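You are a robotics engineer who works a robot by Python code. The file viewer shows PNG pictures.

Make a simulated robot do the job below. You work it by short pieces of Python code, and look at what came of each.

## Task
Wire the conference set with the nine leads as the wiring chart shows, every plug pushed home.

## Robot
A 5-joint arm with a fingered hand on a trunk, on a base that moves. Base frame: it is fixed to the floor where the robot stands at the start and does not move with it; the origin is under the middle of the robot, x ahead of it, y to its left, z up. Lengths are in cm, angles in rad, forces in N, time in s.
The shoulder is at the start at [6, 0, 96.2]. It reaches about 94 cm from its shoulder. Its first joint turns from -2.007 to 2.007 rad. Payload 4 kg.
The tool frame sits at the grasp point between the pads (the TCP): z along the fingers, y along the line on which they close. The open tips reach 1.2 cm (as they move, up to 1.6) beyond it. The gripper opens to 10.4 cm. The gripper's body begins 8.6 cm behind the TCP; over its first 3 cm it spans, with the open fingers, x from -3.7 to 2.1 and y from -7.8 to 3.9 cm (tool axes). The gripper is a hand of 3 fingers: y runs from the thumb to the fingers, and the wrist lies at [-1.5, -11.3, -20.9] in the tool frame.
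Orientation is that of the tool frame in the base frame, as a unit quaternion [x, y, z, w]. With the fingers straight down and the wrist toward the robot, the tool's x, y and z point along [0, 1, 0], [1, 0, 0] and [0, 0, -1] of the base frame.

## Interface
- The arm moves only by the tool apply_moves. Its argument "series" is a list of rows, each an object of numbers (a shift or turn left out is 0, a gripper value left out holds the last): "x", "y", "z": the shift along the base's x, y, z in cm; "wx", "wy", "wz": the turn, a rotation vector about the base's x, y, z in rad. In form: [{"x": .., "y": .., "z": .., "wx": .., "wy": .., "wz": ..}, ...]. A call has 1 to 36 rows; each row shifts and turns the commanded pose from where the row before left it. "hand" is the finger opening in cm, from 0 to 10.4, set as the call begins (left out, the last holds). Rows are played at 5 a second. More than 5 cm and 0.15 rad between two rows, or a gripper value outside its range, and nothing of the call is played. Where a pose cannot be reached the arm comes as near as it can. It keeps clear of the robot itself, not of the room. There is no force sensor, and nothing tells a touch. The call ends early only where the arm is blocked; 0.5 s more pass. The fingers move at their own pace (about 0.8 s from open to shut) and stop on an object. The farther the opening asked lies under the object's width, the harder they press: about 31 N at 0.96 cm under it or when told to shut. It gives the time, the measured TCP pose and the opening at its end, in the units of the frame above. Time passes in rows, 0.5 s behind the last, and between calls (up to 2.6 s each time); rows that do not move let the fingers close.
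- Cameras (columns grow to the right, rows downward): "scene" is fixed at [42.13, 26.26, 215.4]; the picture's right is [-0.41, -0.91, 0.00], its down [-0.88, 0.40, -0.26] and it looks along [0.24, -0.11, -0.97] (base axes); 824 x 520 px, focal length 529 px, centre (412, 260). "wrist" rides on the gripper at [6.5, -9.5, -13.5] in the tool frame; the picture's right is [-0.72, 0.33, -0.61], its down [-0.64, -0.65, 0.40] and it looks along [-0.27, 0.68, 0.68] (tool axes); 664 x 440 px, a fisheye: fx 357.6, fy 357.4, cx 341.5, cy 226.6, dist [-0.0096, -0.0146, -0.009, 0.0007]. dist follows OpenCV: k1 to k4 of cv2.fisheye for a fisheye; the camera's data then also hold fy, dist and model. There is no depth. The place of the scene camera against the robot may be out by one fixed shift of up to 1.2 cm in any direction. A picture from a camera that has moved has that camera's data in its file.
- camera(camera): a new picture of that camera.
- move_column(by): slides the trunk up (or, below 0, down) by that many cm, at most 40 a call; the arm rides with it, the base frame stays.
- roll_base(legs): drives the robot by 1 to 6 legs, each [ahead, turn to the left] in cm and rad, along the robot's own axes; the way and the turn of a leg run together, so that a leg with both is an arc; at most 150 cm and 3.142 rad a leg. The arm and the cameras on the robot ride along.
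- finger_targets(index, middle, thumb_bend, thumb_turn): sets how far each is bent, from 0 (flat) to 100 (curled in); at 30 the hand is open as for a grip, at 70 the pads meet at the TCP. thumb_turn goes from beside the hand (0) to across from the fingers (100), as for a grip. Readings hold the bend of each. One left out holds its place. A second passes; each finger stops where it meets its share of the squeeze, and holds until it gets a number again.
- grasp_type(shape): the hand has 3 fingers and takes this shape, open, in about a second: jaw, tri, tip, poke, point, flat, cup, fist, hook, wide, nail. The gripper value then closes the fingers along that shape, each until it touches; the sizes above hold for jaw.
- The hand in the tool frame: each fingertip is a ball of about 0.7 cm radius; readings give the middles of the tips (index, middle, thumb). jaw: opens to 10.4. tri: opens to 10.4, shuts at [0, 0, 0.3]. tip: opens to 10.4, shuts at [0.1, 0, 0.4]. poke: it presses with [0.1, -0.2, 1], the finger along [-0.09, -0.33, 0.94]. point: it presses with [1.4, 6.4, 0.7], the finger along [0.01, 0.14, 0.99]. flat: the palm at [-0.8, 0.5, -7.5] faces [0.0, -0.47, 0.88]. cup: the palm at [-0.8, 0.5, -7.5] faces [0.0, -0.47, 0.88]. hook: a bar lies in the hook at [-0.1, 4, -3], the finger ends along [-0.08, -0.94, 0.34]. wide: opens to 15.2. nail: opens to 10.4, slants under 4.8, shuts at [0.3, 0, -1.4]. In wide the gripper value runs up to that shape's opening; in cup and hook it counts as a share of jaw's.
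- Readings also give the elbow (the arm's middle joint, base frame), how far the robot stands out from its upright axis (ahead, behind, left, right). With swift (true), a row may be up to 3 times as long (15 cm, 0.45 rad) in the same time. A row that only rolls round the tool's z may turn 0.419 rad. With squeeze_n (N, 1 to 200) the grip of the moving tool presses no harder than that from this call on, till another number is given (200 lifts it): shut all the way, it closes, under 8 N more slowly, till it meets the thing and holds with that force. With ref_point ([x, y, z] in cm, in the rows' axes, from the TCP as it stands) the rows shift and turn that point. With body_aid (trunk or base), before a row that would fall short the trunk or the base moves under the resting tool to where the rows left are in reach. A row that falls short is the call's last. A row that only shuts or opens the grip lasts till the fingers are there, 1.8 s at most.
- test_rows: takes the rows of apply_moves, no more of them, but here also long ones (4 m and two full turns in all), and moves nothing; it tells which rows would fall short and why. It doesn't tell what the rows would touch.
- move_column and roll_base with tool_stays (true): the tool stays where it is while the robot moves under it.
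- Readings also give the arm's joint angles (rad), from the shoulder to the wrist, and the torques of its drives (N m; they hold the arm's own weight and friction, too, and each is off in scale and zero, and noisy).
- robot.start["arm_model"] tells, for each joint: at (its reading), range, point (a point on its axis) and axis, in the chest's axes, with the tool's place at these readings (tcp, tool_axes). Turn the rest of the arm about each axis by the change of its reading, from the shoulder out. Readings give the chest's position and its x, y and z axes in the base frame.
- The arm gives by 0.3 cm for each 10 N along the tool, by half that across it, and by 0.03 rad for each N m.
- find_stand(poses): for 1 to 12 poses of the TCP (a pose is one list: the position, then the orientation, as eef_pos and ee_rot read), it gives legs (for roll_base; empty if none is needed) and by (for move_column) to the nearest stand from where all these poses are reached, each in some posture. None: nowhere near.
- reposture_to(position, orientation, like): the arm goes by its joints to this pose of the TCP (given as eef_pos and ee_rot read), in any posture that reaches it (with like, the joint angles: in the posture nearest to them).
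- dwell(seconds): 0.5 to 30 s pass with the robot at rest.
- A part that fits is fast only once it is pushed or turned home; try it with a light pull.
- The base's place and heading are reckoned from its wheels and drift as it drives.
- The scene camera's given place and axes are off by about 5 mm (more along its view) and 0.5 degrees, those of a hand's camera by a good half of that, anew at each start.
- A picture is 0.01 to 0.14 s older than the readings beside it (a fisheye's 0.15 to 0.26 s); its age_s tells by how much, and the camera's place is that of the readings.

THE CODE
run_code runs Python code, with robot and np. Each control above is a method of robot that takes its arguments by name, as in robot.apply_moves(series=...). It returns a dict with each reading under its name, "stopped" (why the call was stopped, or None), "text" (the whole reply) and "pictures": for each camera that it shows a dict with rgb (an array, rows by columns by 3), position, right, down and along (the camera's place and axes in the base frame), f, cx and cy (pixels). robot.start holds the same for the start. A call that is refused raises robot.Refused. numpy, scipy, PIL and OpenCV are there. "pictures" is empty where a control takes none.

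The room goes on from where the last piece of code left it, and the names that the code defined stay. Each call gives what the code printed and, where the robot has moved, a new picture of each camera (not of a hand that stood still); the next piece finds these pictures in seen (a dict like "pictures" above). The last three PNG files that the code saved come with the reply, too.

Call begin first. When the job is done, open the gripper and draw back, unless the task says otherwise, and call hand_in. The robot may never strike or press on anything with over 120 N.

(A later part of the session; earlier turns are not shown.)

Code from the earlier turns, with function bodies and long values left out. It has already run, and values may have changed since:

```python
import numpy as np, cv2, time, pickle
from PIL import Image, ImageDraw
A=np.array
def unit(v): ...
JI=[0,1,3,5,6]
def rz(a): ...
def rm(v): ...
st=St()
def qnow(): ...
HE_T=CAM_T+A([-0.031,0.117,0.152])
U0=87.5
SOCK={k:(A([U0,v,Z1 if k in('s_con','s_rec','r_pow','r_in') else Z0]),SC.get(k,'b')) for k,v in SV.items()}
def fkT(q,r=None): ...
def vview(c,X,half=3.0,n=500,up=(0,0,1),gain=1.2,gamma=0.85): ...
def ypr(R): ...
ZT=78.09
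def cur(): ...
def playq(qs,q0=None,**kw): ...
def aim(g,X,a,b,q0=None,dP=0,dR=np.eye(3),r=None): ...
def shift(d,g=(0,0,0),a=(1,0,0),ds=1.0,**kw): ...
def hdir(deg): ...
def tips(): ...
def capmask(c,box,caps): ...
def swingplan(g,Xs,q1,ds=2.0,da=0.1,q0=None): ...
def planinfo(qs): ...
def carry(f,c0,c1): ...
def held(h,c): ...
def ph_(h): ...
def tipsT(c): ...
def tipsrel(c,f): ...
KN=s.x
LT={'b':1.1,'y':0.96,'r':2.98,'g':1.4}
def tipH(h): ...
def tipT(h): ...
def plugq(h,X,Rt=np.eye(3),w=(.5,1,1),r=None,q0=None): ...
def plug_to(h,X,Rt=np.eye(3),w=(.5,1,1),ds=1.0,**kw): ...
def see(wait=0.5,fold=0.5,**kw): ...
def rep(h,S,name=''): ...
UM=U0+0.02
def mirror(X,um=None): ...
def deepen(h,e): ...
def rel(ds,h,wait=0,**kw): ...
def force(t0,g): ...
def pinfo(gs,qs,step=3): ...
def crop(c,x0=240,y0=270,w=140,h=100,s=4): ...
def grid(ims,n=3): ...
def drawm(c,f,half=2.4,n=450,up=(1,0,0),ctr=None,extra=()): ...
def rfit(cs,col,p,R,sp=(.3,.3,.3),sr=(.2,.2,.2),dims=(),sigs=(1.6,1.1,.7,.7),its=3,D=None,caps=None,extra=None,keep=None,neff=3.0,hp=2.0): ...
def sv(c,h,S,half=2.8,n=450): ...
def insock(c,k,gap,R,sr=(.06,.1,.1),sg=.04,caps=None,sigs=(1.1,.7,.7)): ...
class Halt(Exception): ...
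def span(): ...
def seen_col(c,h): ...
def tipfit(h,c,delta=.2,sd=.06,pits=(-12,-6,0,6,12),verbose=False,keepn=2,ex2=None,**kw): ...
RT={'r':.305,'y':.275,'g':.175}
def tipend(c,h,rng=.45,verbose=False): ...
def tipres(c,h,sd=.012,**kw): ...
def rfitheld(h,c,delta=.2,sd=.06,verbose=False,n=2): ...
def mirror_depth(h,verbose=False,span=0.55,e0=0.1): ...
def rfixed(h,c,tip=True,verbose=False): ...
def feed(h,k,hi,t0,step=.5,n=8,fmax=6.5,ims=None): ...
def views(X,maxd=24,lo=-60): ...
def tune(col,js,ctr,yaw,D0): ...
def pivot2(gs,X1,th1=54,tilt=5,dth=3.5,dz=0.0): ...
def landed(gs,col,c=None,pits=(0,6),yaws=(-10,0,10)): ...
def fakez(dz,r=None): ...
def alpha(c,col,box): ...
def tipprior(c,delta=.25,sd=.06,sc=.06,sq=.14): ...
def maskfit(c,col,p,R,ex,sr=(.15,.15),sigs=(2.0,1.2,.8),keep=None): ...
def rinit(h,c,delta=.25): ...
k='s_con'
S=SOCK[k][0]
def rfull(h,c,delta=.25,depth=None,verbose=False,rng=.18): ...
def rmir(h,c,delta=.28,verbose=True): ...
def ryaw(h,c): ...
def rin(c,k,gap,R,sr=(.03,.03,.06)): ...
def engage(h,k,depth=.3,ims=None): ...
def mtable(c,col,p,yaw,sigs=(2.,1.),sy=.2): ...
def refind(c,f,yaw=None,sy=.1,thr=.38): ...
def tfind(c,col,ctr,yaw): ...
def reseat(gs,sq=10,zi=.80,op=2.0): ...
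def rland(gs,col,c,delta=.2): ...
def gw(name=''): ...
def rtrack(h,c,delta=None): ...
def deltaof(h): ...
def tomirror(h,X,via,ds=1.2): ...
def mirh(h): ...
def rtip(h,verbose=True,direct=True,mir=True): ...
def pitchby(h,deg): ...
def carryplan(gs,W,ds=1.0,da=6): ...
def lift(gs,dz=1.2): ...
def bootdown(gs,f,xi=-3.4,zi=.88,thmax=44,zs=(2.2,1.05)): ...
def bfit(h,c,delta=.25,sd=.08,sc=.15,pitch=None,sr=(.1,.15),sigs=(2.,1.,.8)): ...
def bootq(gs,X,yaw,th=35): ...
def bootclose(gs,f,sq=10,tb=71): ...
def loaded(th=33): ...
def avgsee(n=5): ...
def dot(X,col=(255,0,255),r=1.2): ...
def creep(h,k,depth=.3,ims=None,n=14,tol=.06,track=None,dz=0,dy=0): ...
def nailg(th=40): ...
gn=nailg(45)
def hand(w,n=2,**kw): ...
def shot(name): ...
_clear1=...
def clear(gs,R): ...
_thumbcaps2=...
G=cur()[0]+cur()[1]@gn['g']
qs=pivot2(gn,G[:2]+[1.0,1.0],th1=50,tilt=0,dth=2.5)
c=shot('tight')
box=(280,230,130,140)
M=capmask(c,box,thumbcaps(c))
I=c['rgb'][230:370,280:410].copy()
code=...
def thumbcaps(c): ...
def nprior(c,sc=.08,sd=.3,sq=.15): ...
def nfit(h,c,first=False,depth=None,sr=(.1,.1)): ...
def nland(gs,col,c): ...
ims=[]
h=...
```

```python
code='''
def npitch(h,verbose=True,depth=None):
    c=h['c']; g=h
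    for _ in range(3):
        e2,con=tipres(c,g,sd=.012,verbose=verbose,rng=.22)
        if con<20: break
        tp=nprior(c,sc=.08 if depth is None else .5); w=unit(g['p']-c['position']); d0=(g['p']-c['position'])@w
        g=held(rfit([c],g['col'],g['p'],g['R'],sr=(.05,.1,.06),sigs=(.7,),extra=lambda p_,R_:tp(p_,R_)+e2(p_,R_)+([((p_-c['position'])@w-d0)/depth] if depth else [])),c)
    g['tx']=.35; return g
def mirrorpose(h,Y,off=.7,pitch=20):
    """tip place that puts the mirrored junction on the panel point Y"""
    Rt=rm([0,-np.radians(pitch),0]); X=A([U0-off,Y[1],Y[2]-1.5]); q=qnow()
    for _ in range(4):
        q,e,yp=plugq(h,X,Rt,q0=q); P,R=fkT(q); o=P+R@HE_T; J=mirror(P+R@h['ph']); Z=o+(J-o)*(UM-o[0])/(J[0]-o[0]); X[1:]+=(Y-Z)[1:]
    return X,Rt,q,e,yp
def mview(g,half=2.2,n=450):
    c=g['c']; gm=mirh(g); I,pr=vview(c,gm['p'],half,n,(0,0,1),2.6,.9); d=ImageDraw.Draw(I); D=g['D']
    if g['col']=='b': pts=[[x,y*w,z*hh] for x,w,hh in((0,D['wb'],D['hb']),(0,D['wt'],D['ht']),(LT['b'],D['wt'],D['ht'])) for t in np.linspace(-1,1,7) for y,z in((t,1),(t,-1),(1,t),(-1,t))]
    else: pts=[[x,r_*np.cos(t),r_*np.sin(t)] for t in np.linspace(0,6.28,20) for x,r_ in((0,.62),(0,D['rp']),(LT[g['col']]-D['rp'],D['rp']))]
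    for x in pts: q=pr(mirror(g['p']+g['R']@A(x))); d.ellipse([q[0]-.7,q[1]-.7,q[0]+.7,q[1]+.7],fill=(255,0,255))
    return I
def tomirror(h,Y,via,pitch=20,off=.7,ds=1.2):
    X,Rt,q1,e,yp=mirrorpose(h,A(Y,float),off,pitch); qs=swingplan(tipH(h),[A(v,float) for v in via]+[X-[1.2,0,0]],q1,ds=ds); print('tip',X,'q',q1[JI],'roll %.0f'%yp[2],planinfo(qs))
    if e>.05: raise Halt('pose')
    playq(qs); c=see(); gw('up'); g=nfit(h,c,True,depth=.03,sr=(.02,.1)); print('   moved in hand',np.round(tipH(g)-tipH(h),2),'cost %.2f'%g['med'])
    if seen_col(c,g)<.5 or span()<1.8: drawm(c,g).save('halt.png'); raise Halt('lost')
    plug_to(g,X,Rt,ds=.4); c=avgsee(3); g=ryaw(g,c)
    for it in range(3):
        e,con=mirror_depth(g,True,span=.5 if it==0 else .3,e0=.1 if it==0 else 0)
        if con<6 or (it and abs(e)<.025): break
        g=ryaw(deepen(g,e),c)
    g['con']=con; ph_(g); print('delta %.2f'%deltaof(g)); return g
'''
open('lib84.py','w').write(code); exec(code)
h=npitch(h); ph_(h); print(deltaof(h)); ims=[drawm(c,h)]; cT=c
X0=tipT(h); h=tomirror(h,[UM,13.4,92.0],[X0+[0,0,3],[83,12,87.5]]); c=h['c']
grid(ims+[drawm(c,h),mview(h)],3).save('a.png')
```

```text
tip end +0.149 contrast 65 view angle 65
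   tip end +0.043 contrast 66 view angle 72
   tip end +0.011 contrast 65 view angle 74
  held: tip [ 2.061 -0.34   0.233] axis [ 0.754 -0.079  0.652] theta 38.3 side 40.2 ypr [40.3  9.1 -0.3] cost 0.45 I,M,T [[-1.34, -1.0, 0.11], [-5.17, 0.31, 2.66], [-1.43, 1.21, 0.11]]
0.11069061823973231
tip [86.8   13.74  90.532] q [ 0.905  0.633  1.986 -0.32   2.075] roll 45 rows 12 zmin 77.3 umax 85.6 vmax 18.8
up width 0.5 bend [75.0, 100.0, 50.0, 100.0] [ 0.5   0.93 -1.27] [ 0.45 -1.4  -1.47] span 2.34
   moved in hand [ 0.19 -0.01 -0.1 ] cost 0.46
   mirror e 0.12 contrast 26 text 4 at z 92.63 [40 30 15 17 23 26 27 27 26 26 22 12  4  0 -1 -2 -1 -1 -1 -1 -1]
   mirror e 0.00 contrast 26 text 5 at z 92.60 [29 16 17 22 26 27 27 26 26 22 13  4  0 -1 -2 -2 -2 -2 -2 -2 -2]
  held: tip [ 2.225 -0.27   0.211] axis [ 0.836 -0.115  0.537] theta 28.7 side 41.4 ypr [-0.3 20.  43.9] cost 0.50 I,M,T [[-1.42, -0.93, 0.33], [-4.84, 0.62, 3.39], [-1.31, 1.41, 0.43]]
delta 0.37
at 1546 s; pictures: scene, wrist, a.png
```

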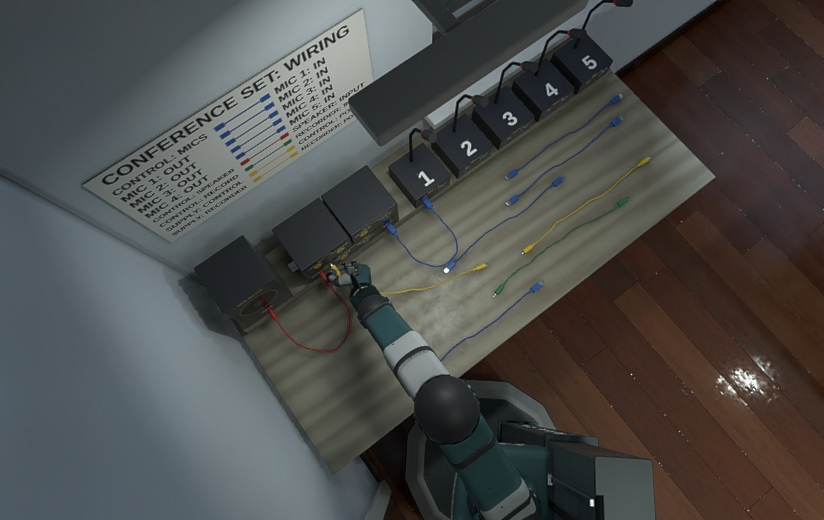

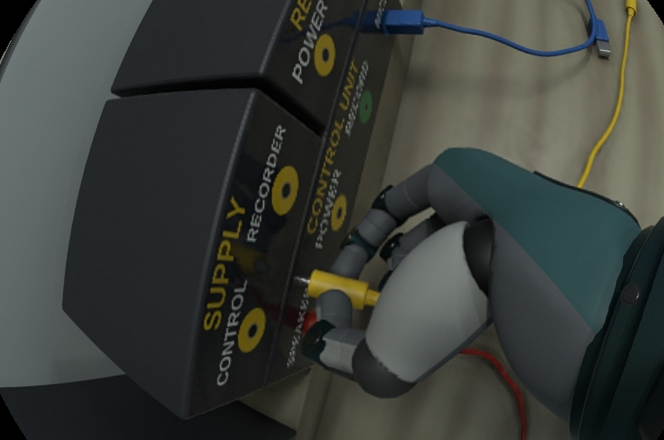

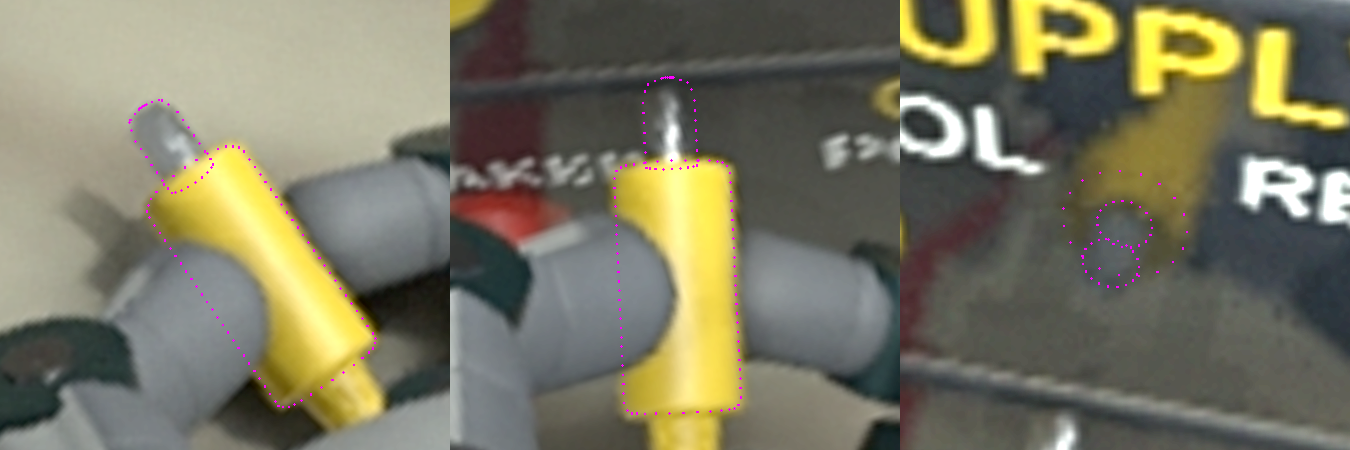

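```python
g=npitch(held(dict(h,**dict(zip('pR',carry(h,h['c'],cT)))),cT),depth=.003); ph_(g); g2=ryaw(g,c); ph_(g2); mirror_depth(g2,True,e0=0,span=.3)
a=np.asarray(crop(cT,285,260,105,60,6)); b=np.asarray(crop(c,285,260,105,60,6))
grid([Image.fromarray(np.vstack([a,b])),mview(h,1.2,600),mview(g2,1.2,600)],3).save('a.png')
```

```text
tip end -0.123 contrast 50 view angle 82
   tip end -0.019 contrast 61 view angle 76
   tip end +0.001 contrast 65 view angle 75
  held: tip [ 2.047 -0.282  0.295] axis [ 0.764 -0.084  0.64 ] theta 37.3 side 40.4 ypr [40.6 10.  -0.3] cost 0.45 I,M,T [[-1.37, -0.93, 0.2], [-5.15, 0.41, 2.81], [-1.45, 1.29, 0.2]]
  held: tip [ 2.133 -0.209  0.276] axis [ 0.781 -0.05   0.622] theta 37.1 side 39.3 ypr [ 1.  13.2 43.4] cost 0.51 I,M,T [[-1.34, -1.02, 0.2], [-5.14, 0.28, 2.9], [-1.39, 1.31, 0.3]]
   mirror e 0.00 contrast 26 text 5 at z 92.60 [29 15 17 22 26 27 27 26 26 22 13  4  0 -1 -2 -2 -2 -2 -2 -2 -2]
at 1546 s; pictures: a.png
```

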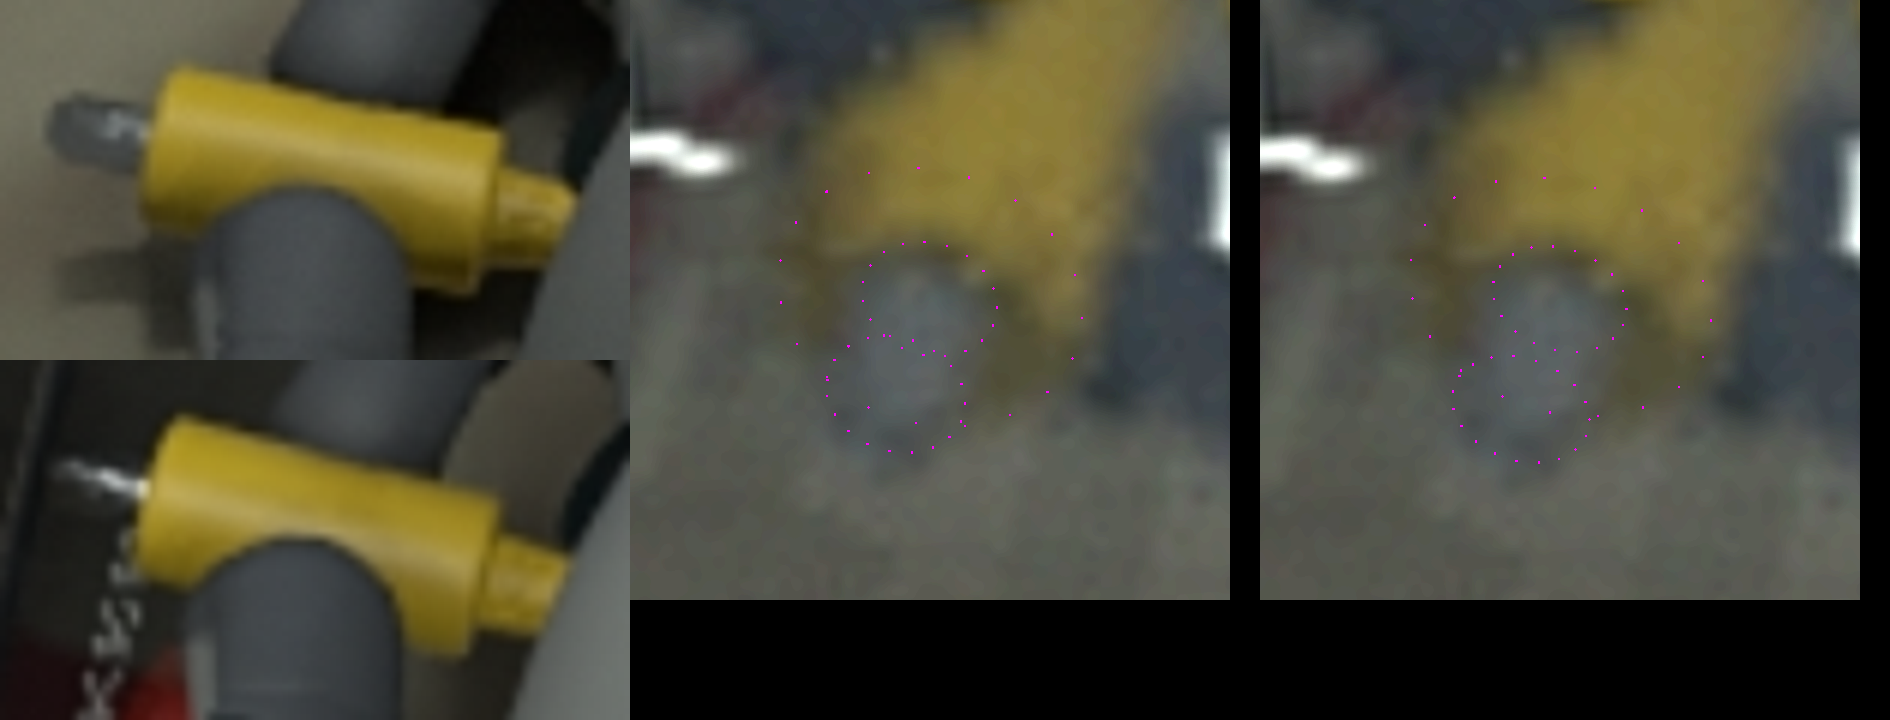

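```python
h=ryaw(deepen(pitchby(g2,4.5),.06),c); ph_(h); hand(0,3,squeeze_n=26)
plug_to(h,S+[-1.0,0,0],ds=.5); c=see(); h=ryaw(h,c); rep(h,S); gw()
if seen_col(c,h)<.5: raise Halt('lost')
ims=[]; h,g,t0,ok=creep(h,k,ims=ims); grid(ims,5).save('a.png'); print(ok)
```

```text
held: tip [ 2.177 -0.212  0.278] axis [ 0.819 -0.091  0.567] theta 31.6 side 40.7 ypr [ 0.1 17.6 43.7] cost 0.50 I,M,T [[-1.4, -0.93, 0.33], [-4.96, 0.53, 3.27], [-1.35, 1.41, 0.43]]
 tip-socket [-0.97  0.   -0.03] ypr [-2.2 -0.6 45.2] tipH [ 2.18 -0.13  0.22] cost 0.39 tq [  0.82 -12.15  -4.87  -0.85] rings 1
 width 0.5 bend [75.0, 100.0, 50.0, 100.0] [ 0.3   0.78 -1.3 ] [ 0.45 -1.4  -1.47] span 2.19
  tip-S [-0.78  0.08 -0.01] shift in hand [-0.07  0.08  0.  ] width 0.5 F [ 0.  0. -0.] cost 0.45
  tip-S [-0.45  0.13  0.05] shift in hand [-0.01  0.03  0.  ] width 0.5 F [-0.1  0.   0.1] cost 0.39
  tip-S [-0.24 -0.06 -0.  ] shift in hand [-0.01  0.   -0.  ] width 0.5 F [-0.2  0.   0.2] cost 0.41
  tip-S [-0.03  0.06 -0.03] shift in hand [0.02 0.01 0.  ] width 0.51 F [-0.2  0.   0.4] cost 0.46
  tip-S [-0.01  0.07 -0.01] shift in hand [-0.  0.  0.] width 0.51 F [-0.1  0.1  0.3] cost 0.47
  tip-S [-0.02 -0.12 -0.17] shift in hand [-0.01 -0.   -0.  ] width 0.51 F [-0.3 -0.   0.5] cost 0.42
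  tip-S [-0.   -0.    0.06] shift in hand [-0.01 -0.01 -0.  ] width 0.51 F [0.4 0.  0. ] cost 0.47
  tip-S [-0.   -0.    0.06] shift in hand [-0.01 -0.   -0.  ] width 0.51 F [0.1 0.  0.2] cost 0.48
  tip-S [-0.05 -0.03  0.01] shift in hand [ 0.   -0.06 -0.01] width 0.51 F [0.  0.2 0.3] cost 0.46
  tip-S [-0.04  0.03 -0.04] shift in hand [-0.   -0.04 -0.01] width 0.51 F [ 1.1 -0.6  0.9] cost 0.45
  tip-S [-0.02 -0.03 -0.13] shift in hand [ 0.01 -0.01 -0.  ] width 0.45 F [2.2 0.2 2.8] cost 0.48
  tip-S [-0.05 -0.19  0.06] shift in hand [-0.04 -0.03 -0.01] width 0.45 F [1.9 0.1 0.7] cost 0.49
  resistance
False
at 1563 s; pictures: scene, wrist, a.png
```

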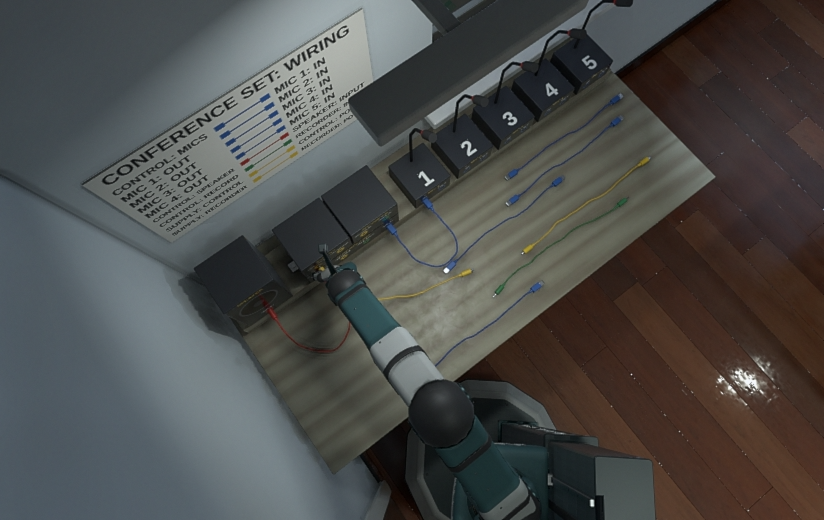

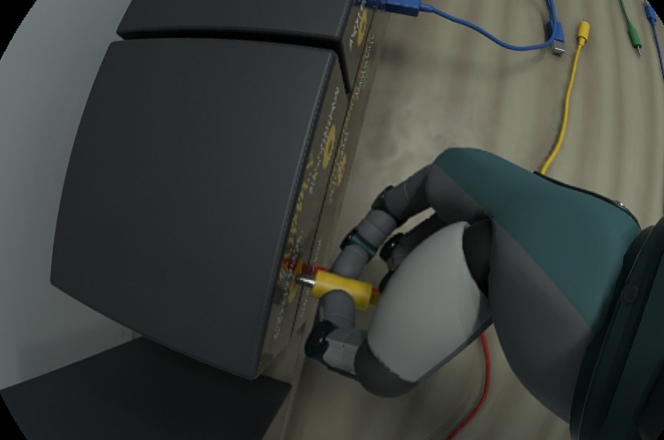

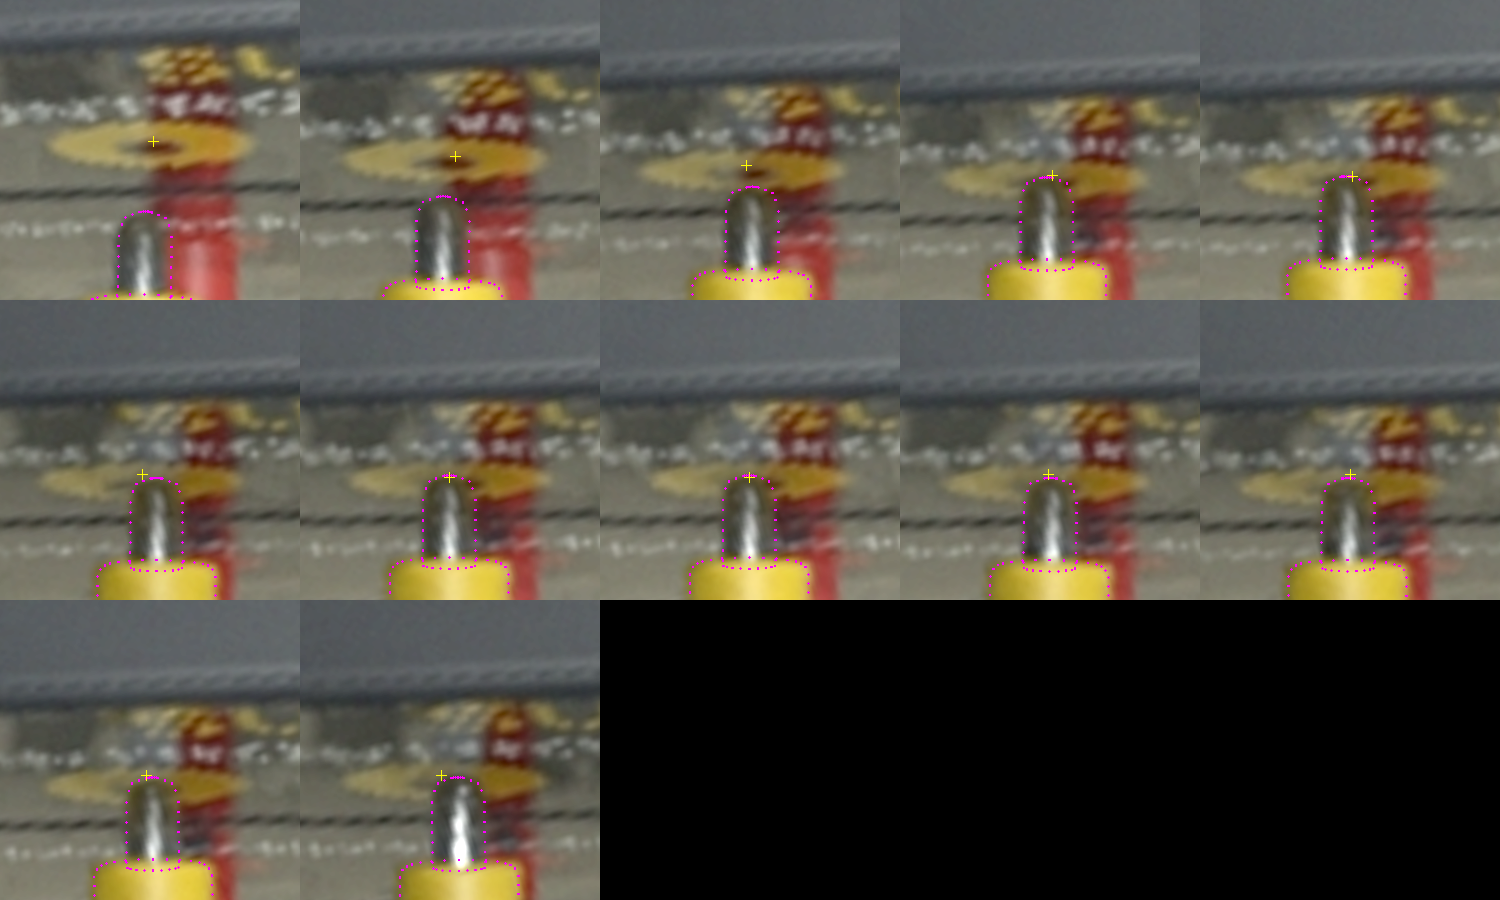

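```python
code='''
def ntrack(h,c,st_=.03,sa=.012,starts=(0,),first=False):
    """refit of a plug in the nail pinch that may only have turned about the pinch line"""
    col=h['col']; p,R=carry(h,h['c'],c); y=c['R'][:,1]; G=c['P']+c['R']@gn['g']; b0=R.T@(G-p); ya=y@R[:,0]; w=unit(p-c['position']); out=[]
    def ex(p_,R_):
        d=p_+R_[:,0]*b0[0]-(p+R[:,0]*b0[0]); n=np.cross(y,R[:,0]); e=d-w*(d@w)
        return [d@w/.01,*(e/st_),(y@R_[:,0]-ya)/sa]+([(R_[:,2]@y-R[:,2]@y)/.03] if col=='b' else [])
    for s in starts:
        Q=rm(-y*np.radians(s)); B=p+R[:,0]*b0[0]; p1=B+Q@(p-B); R1=Q@R
        if first: g=maskfit(c,col,p1,R1,ex,sr=(.2,.2),sigs=(2.5,1.2)); p1,R1=g['p'],g['R']
        out.append(rfit([c],col,p1,R1,sr=(.15,.15,.15),sigs=(1.1,.7,.7),extra=ex))
    g=held(min(out,key=lambda x:x['med']),c); g['tx']=.35; return g
def nth(h): a=h['Rh'][:,0]; return np.degrees(np.arctan2(a[2],a[0]))
'''
open('lib85.py','w').write(code); exec(code)
rel([[-.5,0,0],[-1,0,0],[-1.2,0,0]],h); c=see(); gw(); print('rings',len(c['rings']))
jm=[j for j in range(-30,0) if 'avg' in st.log[j]][-1]; hm=ryaw(deepen(pitchby(g2,4.5),.06),st.log[jm]); print(nth(hm),nth(ntrack(hm,cT,first=True)))
x=hm
for j in range(jm+1,0):
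    x=ntrack(hm,st.log[j],first=True,st_=.06); print(j,'theta %.1f'%nth(x),np.round(tipH(x),2),'tip-S',np.round(tipT(x)-S,2),'cost %.2f'%x['med'],len(st.log[j]['rings']))
h=x; drawm(c,h).save('a.png')
```

```text
width 0.45 bend [75.0, 100.0, 50.0, 100.0] [ 0.39  0.87 -1.24] [ 0.29 -1.22 -1.48] span 2.11
rings 3
34.71614417475926 39.76031302730234
-14 theta 30.6 [ 2.25 -0.21  0.13] tip-S [-0.96 -0.03  0.1 ] cost 0.37 1
-13 theta 33.8 [ 2.09 -0.21  0.22] tip-S [-0.78  0.1   0.02] cost 0.42 0
-12 theta 32.9 [ 2.1  -0.25  0.18] tip-S [-0.45  0.11  0.14] cost 0.38 0
-11 theta 33.7 [ 2.08 -0.23  0.2 ] tip-S [-0.24 -0.07  0.04] cost 0.41 0
-10 theta 32.8 [ 2.11 -0.27  0.17] tip-S [-0.03  0.04  0.06] cost 0.45 0
-9 theta 32.7 [ 2.11 -0.27  0.17] tip-S [-0.01  0.04  0.09] cost 0.46 0
-8 theta 33.7 [ 2.08 -0.24  0.2 ] tip-S [-0.02 -0.13 -0.13] cost 0.42 0
-7 theta 33.5 [ 2.08 -0.24  0.19] tip-S [ 0.   -0.02  0.11] cost 0.46 0
-6 theta 33.6 [ 2.08 -0.24  0.19] tip-S [-0.   -0.02  0.11] cost 0.48 0
-5 theta 32.4 [ 2.13 -0.21  0.16] tip-S [-0.04 -0.06  0.09] cost 0.45 0
-4 theta 33.7 [ 2.1  -0.21  0.2 ] tip-S [-0.03  0.02 -0.  ] cost 0.45 0
-3 theta 37.6 [ 2.03 -0.13  0.33] tip-S [-0.02 -0.01 -0.25] cost 0.46 0
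-2 theta 33.0 [ 2.09 -0.23  0.13] tip-S [-0.05 -0.22  0.16] cost 0.48 0
-1 theta 27.3 [ 2.23 -0.19 -0.04] tip-S [-2.58 -0.39  0.35] cost 0.48 3
at 1566 s; pictures: scene, wrist, a.png
```

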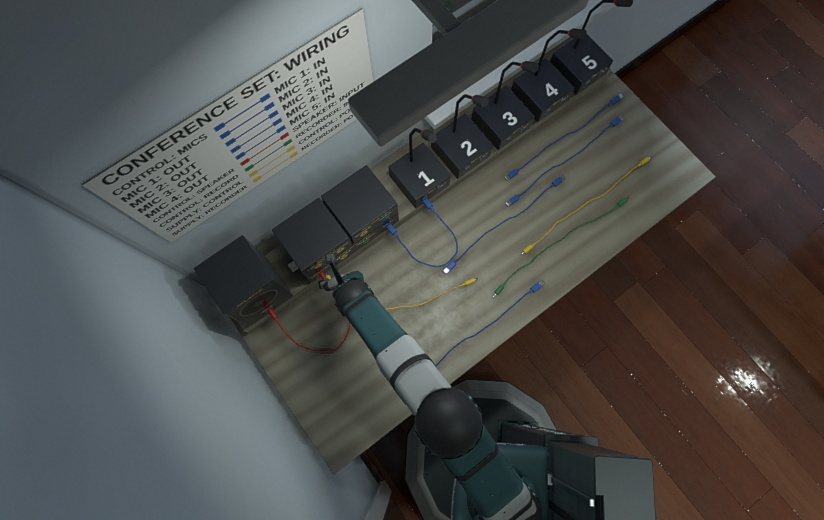

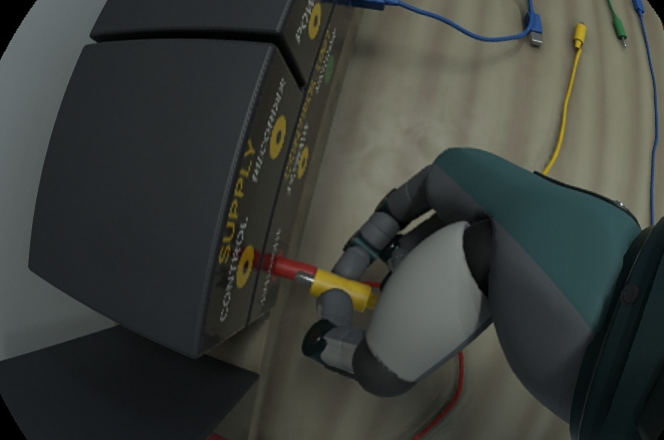

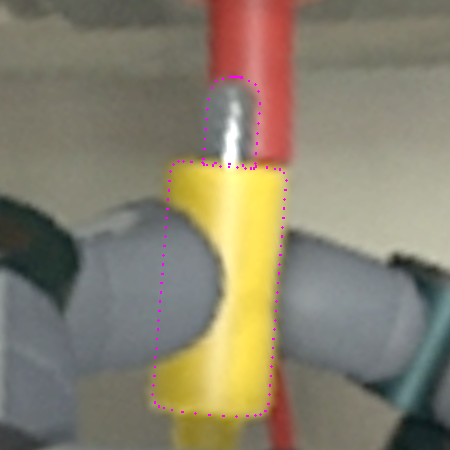

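```python
code='''
def spun(h,deg):
    """the held plug turned nose-down about the pinch line"""
    g=dict(h); Q=rm([0,-np.radians(deg),0]); a=h['Rh'][:,0]; B=h['ph']+a*((gn['g']-h['ph'])@a); g['ph']=B+Q@(h['ph']-B); g['Rh']=Q@h['Rh']; c=h['c']; g['p']=c['P']+c['R']@g['ph']; g['R']=c['R']@g['Rh']; return g
def astar(h,th=47): return spun(h,th-nth(h))['Rh'][:,0]
def slant_to(h,X,th=47,ds=.5,via=(),g=None,play=True):
    """the tip to X with the hand standing as for a plug of lean th"""
    P,R=cur(); q=qnow(); Pf,Rf=fkT(q); g=tipH(h) if g is None else g
    q1,e=aim(g,X,astar(h,th),[1,0,0],q,P-Pf,R@Rf.T)
    if e>.05: raise Halt('slant %.2f %s'%(e,q1))
    qs=swingplan(g,[A(v,float) for v in via]+[A(X,float)],q1,ds,.08)
    return playq(qs) if play else qs
def mirrorpose(h,Y,off=.7,th=47):
    X=A([U0-off,Y[1],Y[2]-1.5]); q=qnow()
    for _ in range(4):
        q,e=aim(tipH(h),X,astar(h,th),[1,0,0],q); P,R=fkT(q); o=P+R@HE_T; J=mirror(P+R@h['ph']); Z=o+(J-o)*(UM-o[0])/(J[0]-o[0]); X[1:]+=(Y-Z)[1:]
    return X
def nmirror(h,Y,th=47,via=(),bias=.05,off=.7,ds=.6):
    X=mirrorpose(h,A(Y,float),off,th); qs=slant_to(h,X-[.9,0,0],th,ds,via,play=False); print('tip',X,planinfo(qs)); playq(qs); c=see(); gw()
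    g=ntrack(h,c,starts=(0,-8),first=True,st_=.08,sa=.03); print('   theta %.1f cost %.2f'%(nth(g),g['med']))
    if seen_col(c,g)<.5 or span()<1.8: drawm(c,g).save('halt.png'); raise Halt('lost')
    slant_to(g,mirrorpose(g,A(Y,float),off,th),th,.35); c=avgsee(3); g=ntrack(g,c)
    for it in range(3):
        e,con=mirror_depth(g,True,span=.5 if it==0 else .3,e0=.1 if it==0 else 0)
        if con<6 or (it and abs(e)<.025): break
        g=ryaw(deepen(g,e),c)
    g=deepen(g,bias); g['con']=con; ph_(g); print('delta %.2f theta %.1f'%(deltaof(g),nth(g)),'rings',len(c['rings'])); return g
'''
open('lib86.py','w').write(code); exec(code)
print(nth(spun(h,10))-nth(h))
h=nmirror(h,[UM,13.4,91.8]); c=h['c']; grid([drawm(c,h,n=600),mview(h,1.2,600)],2).save('a.png')
```

```text
10.0
tip [86.8   13.754 89.032] rows 7 zmin 85.0 umax 85.6 vmax 21.1
 width 0.45 bend [75.0, 100.0, 50.0, 100.0] [ 0.39  0.87 -1.24] [ 0.29 -1.22 -1.48] span 2.11
   theta 25.5 cost 0.42
   mirror e 0.03 contrast 25 text 6 at z 92.02 [26 26 27 27 27 28 28 27 24 20 13  5 -1 -3 -3 -2 -1 -1 -1 -1 -1]
   mirror e 0.01 contrast 26 text 5 at z 91.99 [26 26 27 27 27 28 28 26 24 19 11  3 -2 -3 -3 -2 -2 -2 -2 -2 -2]
  held: tip [ 2.25  -0.208 -0.043] axis [ 0.899 -0.097  0.428] theta 21.7 side 40.1 ypr [-16.5  14.1  50.7] cost 0.40 I,M,T [[-1.34, -0.85, 0.29], [-4.37, 0.6, 3.87], [-1.33, 1.25, 0.43]]
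delta 0.35 theta 25.5 rings 5
at 1570 s; pictures: scene, wrist, a.png
```

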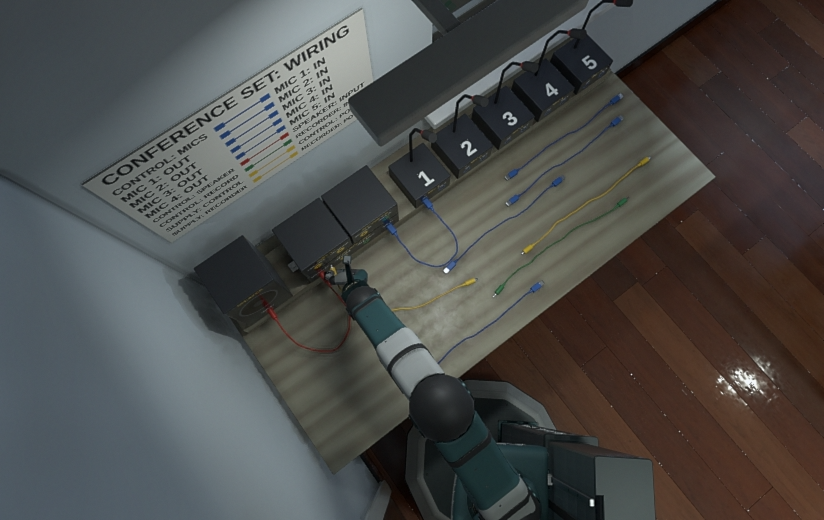

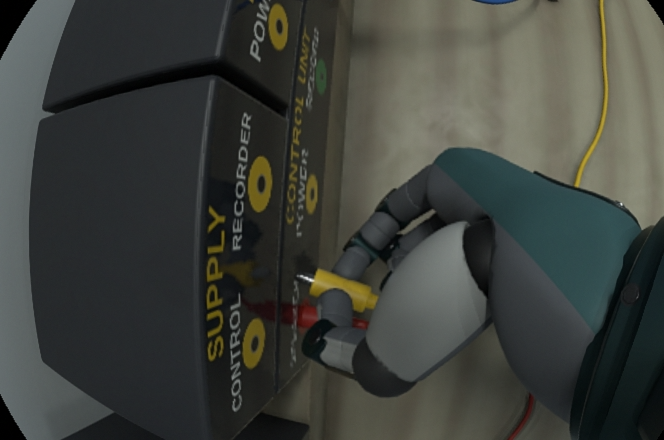

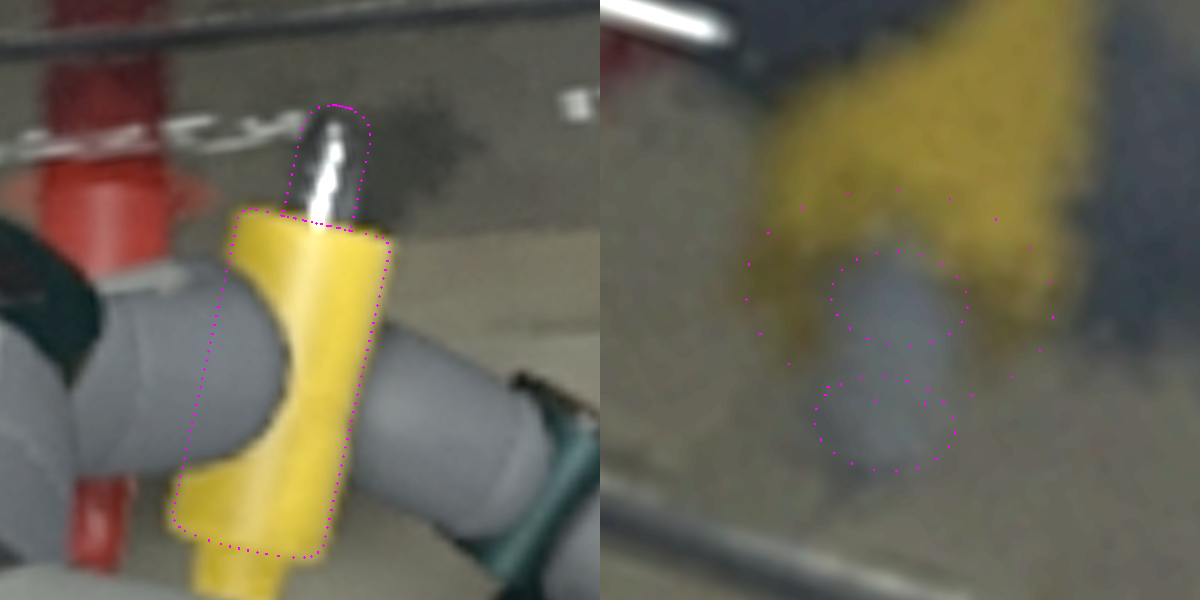

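```python
code='''
def ballH(h): return h['ph']+h['Rh'][:,0]*(LT[h['col']]-RT[h['col']])
def ballT(h): return h['p']+h['R'][:,0]*(LT[h['col']]-RT[h['col']])
def mouth(h,k,th=47,ims=None,n=12,tol=.05,end=0.0):
    """the ball of the tip into the socket's mouth; returns how far its centre stands off"""
    S=SOCK[k][0]; r=RT[h['col']]; slant_to(h,S-[r+.9,0,0],th,.5,g=ballH(h)); c=see(); h=ntrack(h,c,st_=.04); t0=None; h0=h; g=h
    for j in range(n):
        d=S-(c['P']+c['R']@ballH(h0)); lat=np.linalg.norm(d[1:])
        if d[0]<end+.04: break
        s=min(d[0]-r-.03,.35) if d[0]>r+.15 else (.12 if lat<tol or d[0]<r-.1 or j>5 else 0)
        rel([[s,*np.clip(d[1:]*(.7 if d[0]>r-.1 else .3),-.15,.15)]],h0); c=see(); t0=tq() if t0 is None else t0; g=ntrack(h0,c,st_=.04); mv=c['R']@(ballH(g)-ballH(h0)); F=force(t0,ballH(g))
        print('  ball-S',np.round(ballT(g)-S,2),'shift',np.round(mv,2),'th %.1f'%nth(g),'w',st.r['grip_width'],'F',np.round(F,1),'cost %.2f'%g['med'],'rings',len(c['rings']))
        if ims is not None: ims.append(sv(c,g,S,half=1.6,n=300))
        if d[0]>r+.15: h0=g
        elif F[0]>2.0: print('  resistance'); break
    return g,t0
'''
open('lib87.py','w').write(code); exec(code)
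ims=[]; g,t0=mouth(h,k,ims=ims); grid(ims,5).save('a.png')
```

```text
ball-S [-0.8   0.02  0.08] shift [-0.   -0.    0.01] th 25.5 w 0.45 F [ 0.  0. -0.] cost 0.43 rings 4
  ball-S [-0.51 -0.03 -0.01] shift [-0.   -0.01  0.03] th 25.1 w 0.45 F [-0.1 -0.   0.1] cost 0.47 rings 4
  ball-S [-0.31  0.06 -0.05] shift [-0.03  0.07 -0.02] th 26.6 w 0.46 F [-0.6  0.1  0.6] cost 0.47 rings 3
  ball-S [-0.32  0.06  0.06] shift [-0.  0.  0.] th 26.7 w 0.46 F [ 0.3 -0.  -0.1] cost 0.43 rings 3
  ball-S [-0.32  0.07  0.05] shift [-0.    0.01 -0.  ] th 26.9 w 0.46 F [-0.  -0.1  0.3] cost 0.49 rings 3
  ball-S [-0.37 -0.03 -0.05] shift [-0.01 -0.01  0.03] th 26.0 w 0.46 F [0.  0.  0.3] cost 0.42 rings 3
  ball-S [-0.22  0.03  0.01] shift [ 0.02  0.02 -0.  ] th 27.3 w 0.5 F [ 0.6 -0.6  0.8] cost 0.44 rings 3
  ball-S [-0.15  0.04 -0.08] shift [ 0.02  0.07 -0.06] th 29.4 w 0.5 F [ 1.2 -1.6  0.5] cost 0.44 rings 3
  ball-S [-0.05  0.03 -0.01] shift [-0.03  0.04 -0.04] th 28.1 w 0.46 F [ 2.3 -1.1  0.8] cost 0.47 rings 3
  resistance
at 1582 s; pictures: scene, wrist, a.png
```

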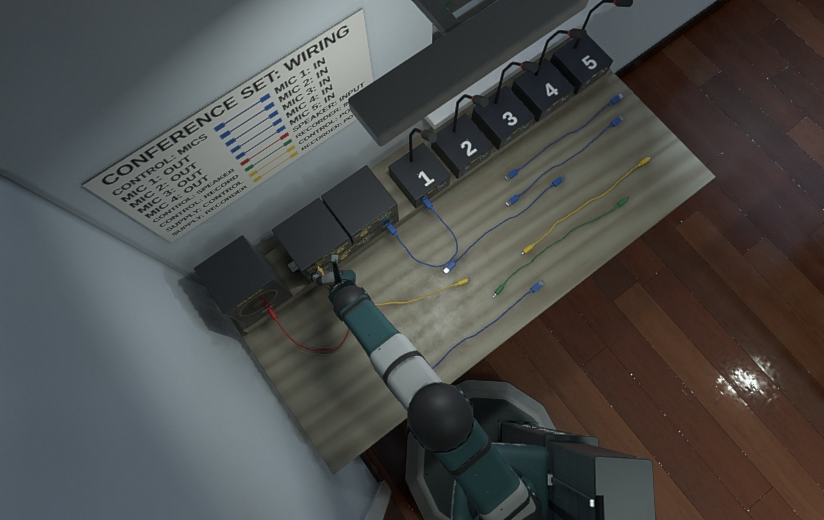

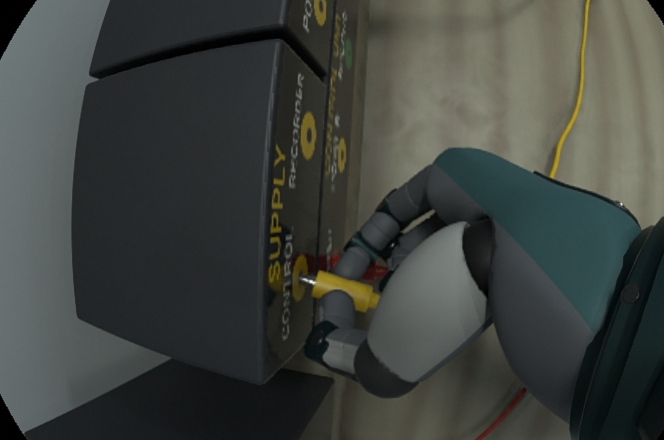

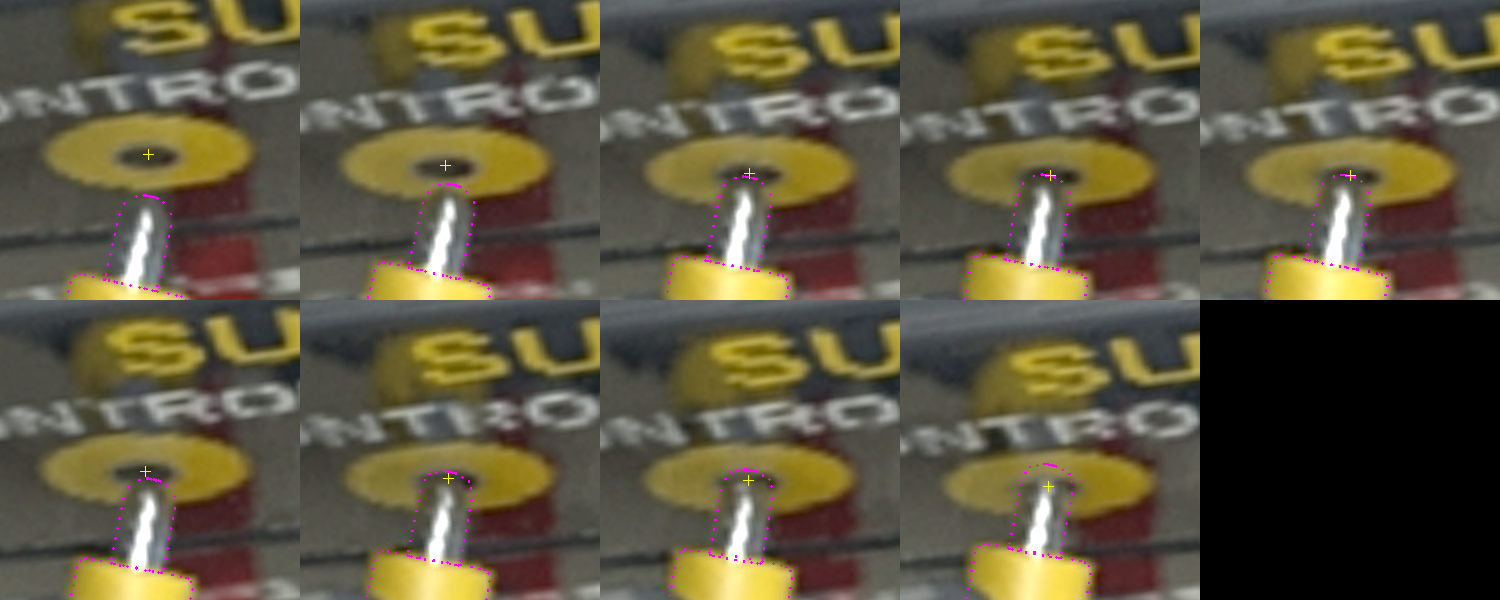

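```python
code='''
def straighten(g,k,t0,th=47,ims=None,n=6,step=6,f0=2.5):
    S=SOCK[k][0]
    for j in range(n):
        c=g['c']; a=g['R'][:,0]; L=(ballH(g)-gn['g'])@g['Rh'][:,0]; an=np.degrees(np.arccos(a[0]))
        if an<2.5: break
        b=unit(a+(A([1.,0,0])-a)*min(1,step/an)); F=force(t0,ballH(g)); d=L*(a-b)+A([np.clip((f0-F[0])*.04,-.08,.1),0,0])
        rel([d/2,d/2],g); c=see(); g=ntrack(g,c,st_=.05,sa=.02,starts=(step*.7,)); F=force(t0,ballH(g))
        print('  ball-S',np.round(ballT(g)-S,2),'ypr',np.round(ypr(g['R'])[:2],1),'th %.1f'%nth(g),'w',st.r['grip_width'],'F',np.round(F,1),'cost %.2f'%g['med'],'rings',len(c['rings']))
        if ims is not None: ims.append(sv(c,g,S,half=2.2,n=300))
        if np.linalg.norm((ballT(g)-S)[1:])>.25 or st.r['grip_width']<.3: print('  off the mouth?'); break
    return g
'''
open('lib88.py','w').write(code); exec(code)
ims=[]; g=straighten(g,k,t0,ims=ims); grid(ims,5).save('a.png')
```

```text
ball-S [-0.04  0.02 -0.  ] ypr [-11.6  11.4] th 30.8 w 0.42 F [ 2.1 -3.4  1.6] cost 0.44 rings 3
  ball-S [-0.05  0.    0.03] ypr [-9.6 10.3] th 33.0 w 0.38 F [ 1.8 -4.   2. ] cost 0.40 rings 2
  ball-S [-0.06 -0.02  0.1 ] ypr [-7.6  8.7] th 35.4 w 0.36 F [ 2.3 -4.   3.2] cost 0.35 rings 4
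  ball-S [-0.06 -0.05  0.13] ypr [-3.9  3.3] th 41.7 w 0.36 F [ 2.3 -4.8  2.5] cost 0.41 rings 3
  ball-S [-0.07 -0.06  0.16] ypr [-0.2  0.9] th 46.1 w 0.34 F [ 2.3 -3.3  3.1] cost 0.42 rings 3
at 1589 s; pictures: scene, wrist, a.png
```

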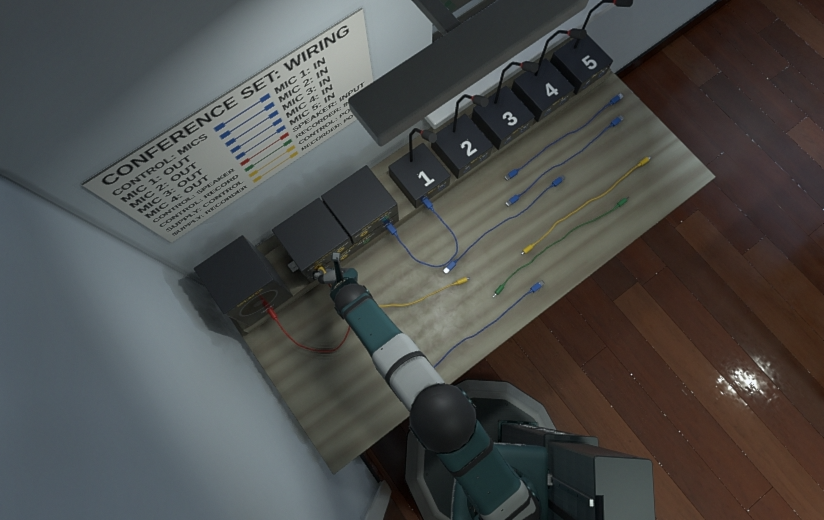

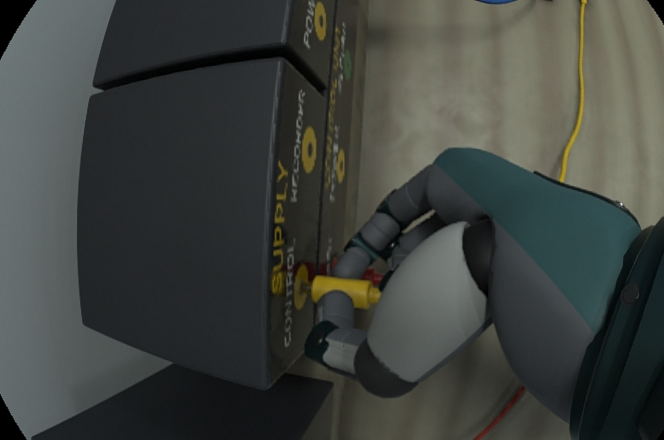

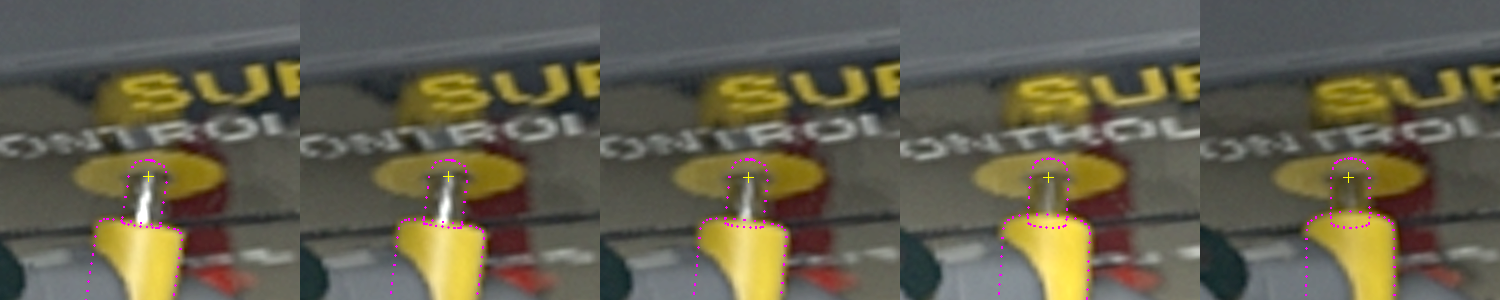

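```python
code='''
def npush(g,k,t0,n=10,step=.17,fmax=20,ims=None,bias=-.5):
    S,col=SOCK[k]; F=force(t0,tipH(g)); gap=U0-g['p'][0]; hi=g; x0=None
    for j in range(n):
        up_=-(g['c']['R']@np.cross(g['Rh'][:,0],[0,1,0])); lat=(F-up_*bias)*A([0,1,1])
        rel([[step if F[0]<12 else .12,*np.clip(-lat[1:]*.025,-.09,.09)]],g); c=see(); F=force(t0,tipH(g))
        hi=min([insock(c,k,g0,np.eye(3) if j==0 else hi['R'],sr=(.03,.02,.05)) for g0 in (gap,max(gap-.3,0))],key=lambda x:x['med']); gap=hi['gap']; T=A(tipsrel(c,hi))
        print('  gap %.2f'%gap,'ypr',np.round(ypr(hi['R'])[:2],1),'pinch',np.round(T.mean(0),2),'w',st.r['grip_width'],'F',np.round(F,1),'cost %.2f'%hi['med'])
        if ims is not None: ims.append(sv(c,hi,S,half=2.2,n=300))
        if F[0]>fmax or (gap<.08 and F[0]>14) or st.r['grip_width']<.22 or T.mean(0)[0]>-1.0: break
    return hi,F
'''
open('lib89.py','w').write(code); exec(code)
rel([[0,.1,-.1]],g); c=see(); print(np.round(force(t0,tipH(g)),1),st.r['grip_width'])
ims=[]; hi,F=npush(g,k,t0,ims=ims); grid(ims,5).save('a.png')
```

```text
[ 2.9 -2.5  2.5] 0.34
  gap 0.66 ypr [-0.9 -0.6] pinch [-1.35 -0.13  0.38] w 0.36 F [ 4.1 -2.6  0.6] cost 0.36
  gap 0.60 ypr [-1.4 -1. ] pinch [-1.34 -0.15  0.25] w 0.37 F [ 4.7 -1.9  0.4] cost 0.37
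  gap 0.56 ypr [-2.1 -0.5] pinch [-1.33 -0.18  0.22] w 0.37 F [ 6.  -1.7  0.1] cost 0.27
  gap 0.46 ypr [-2.9  0.1] pinch [-1.28 -0.18  0.25] w 0.39 F [ 8.  -1.6  0.4] cost 0.30
  gap 0.43 ypr [-3.7  0.1] pinch [-1.23 -0.18  0.22] w 0.39 F [10.1 -0.2  0.4] cost 0.30
  gap 0.24 ypr [-3.5 -0.1] pinch [-1.23 -0.15  0.3 ] w 0.39 F [8.5 0.2 0.4] cost 0.28
  gap 0.10 ypr [-4.   0.1] pinch [-1.23 -0.15  0.3 ] w 0.39 F [9.1 1.4 0.6] cost 0.33
  gap 0.05 ypr [-3.3 -0.5] pinch [-1.27 -0.14  0.31] w 0.37 F [10.6  0.4 -0.8] cost 0.33
  gap 0.02 ypr [-2.6 -1. ] pinch [-1.26 -0.12  0.31] w 0.38 F [13.5  1.4  0.3] cost 0.30
  gap 0.06 ypr [-1.8 -2.3] pinch [-1.23 -0.14  0.42] w 0.38 F [14.9  0.2 -0.8] cost 0.36
at 1600 s; pictures: scene, wrist, a.png
```

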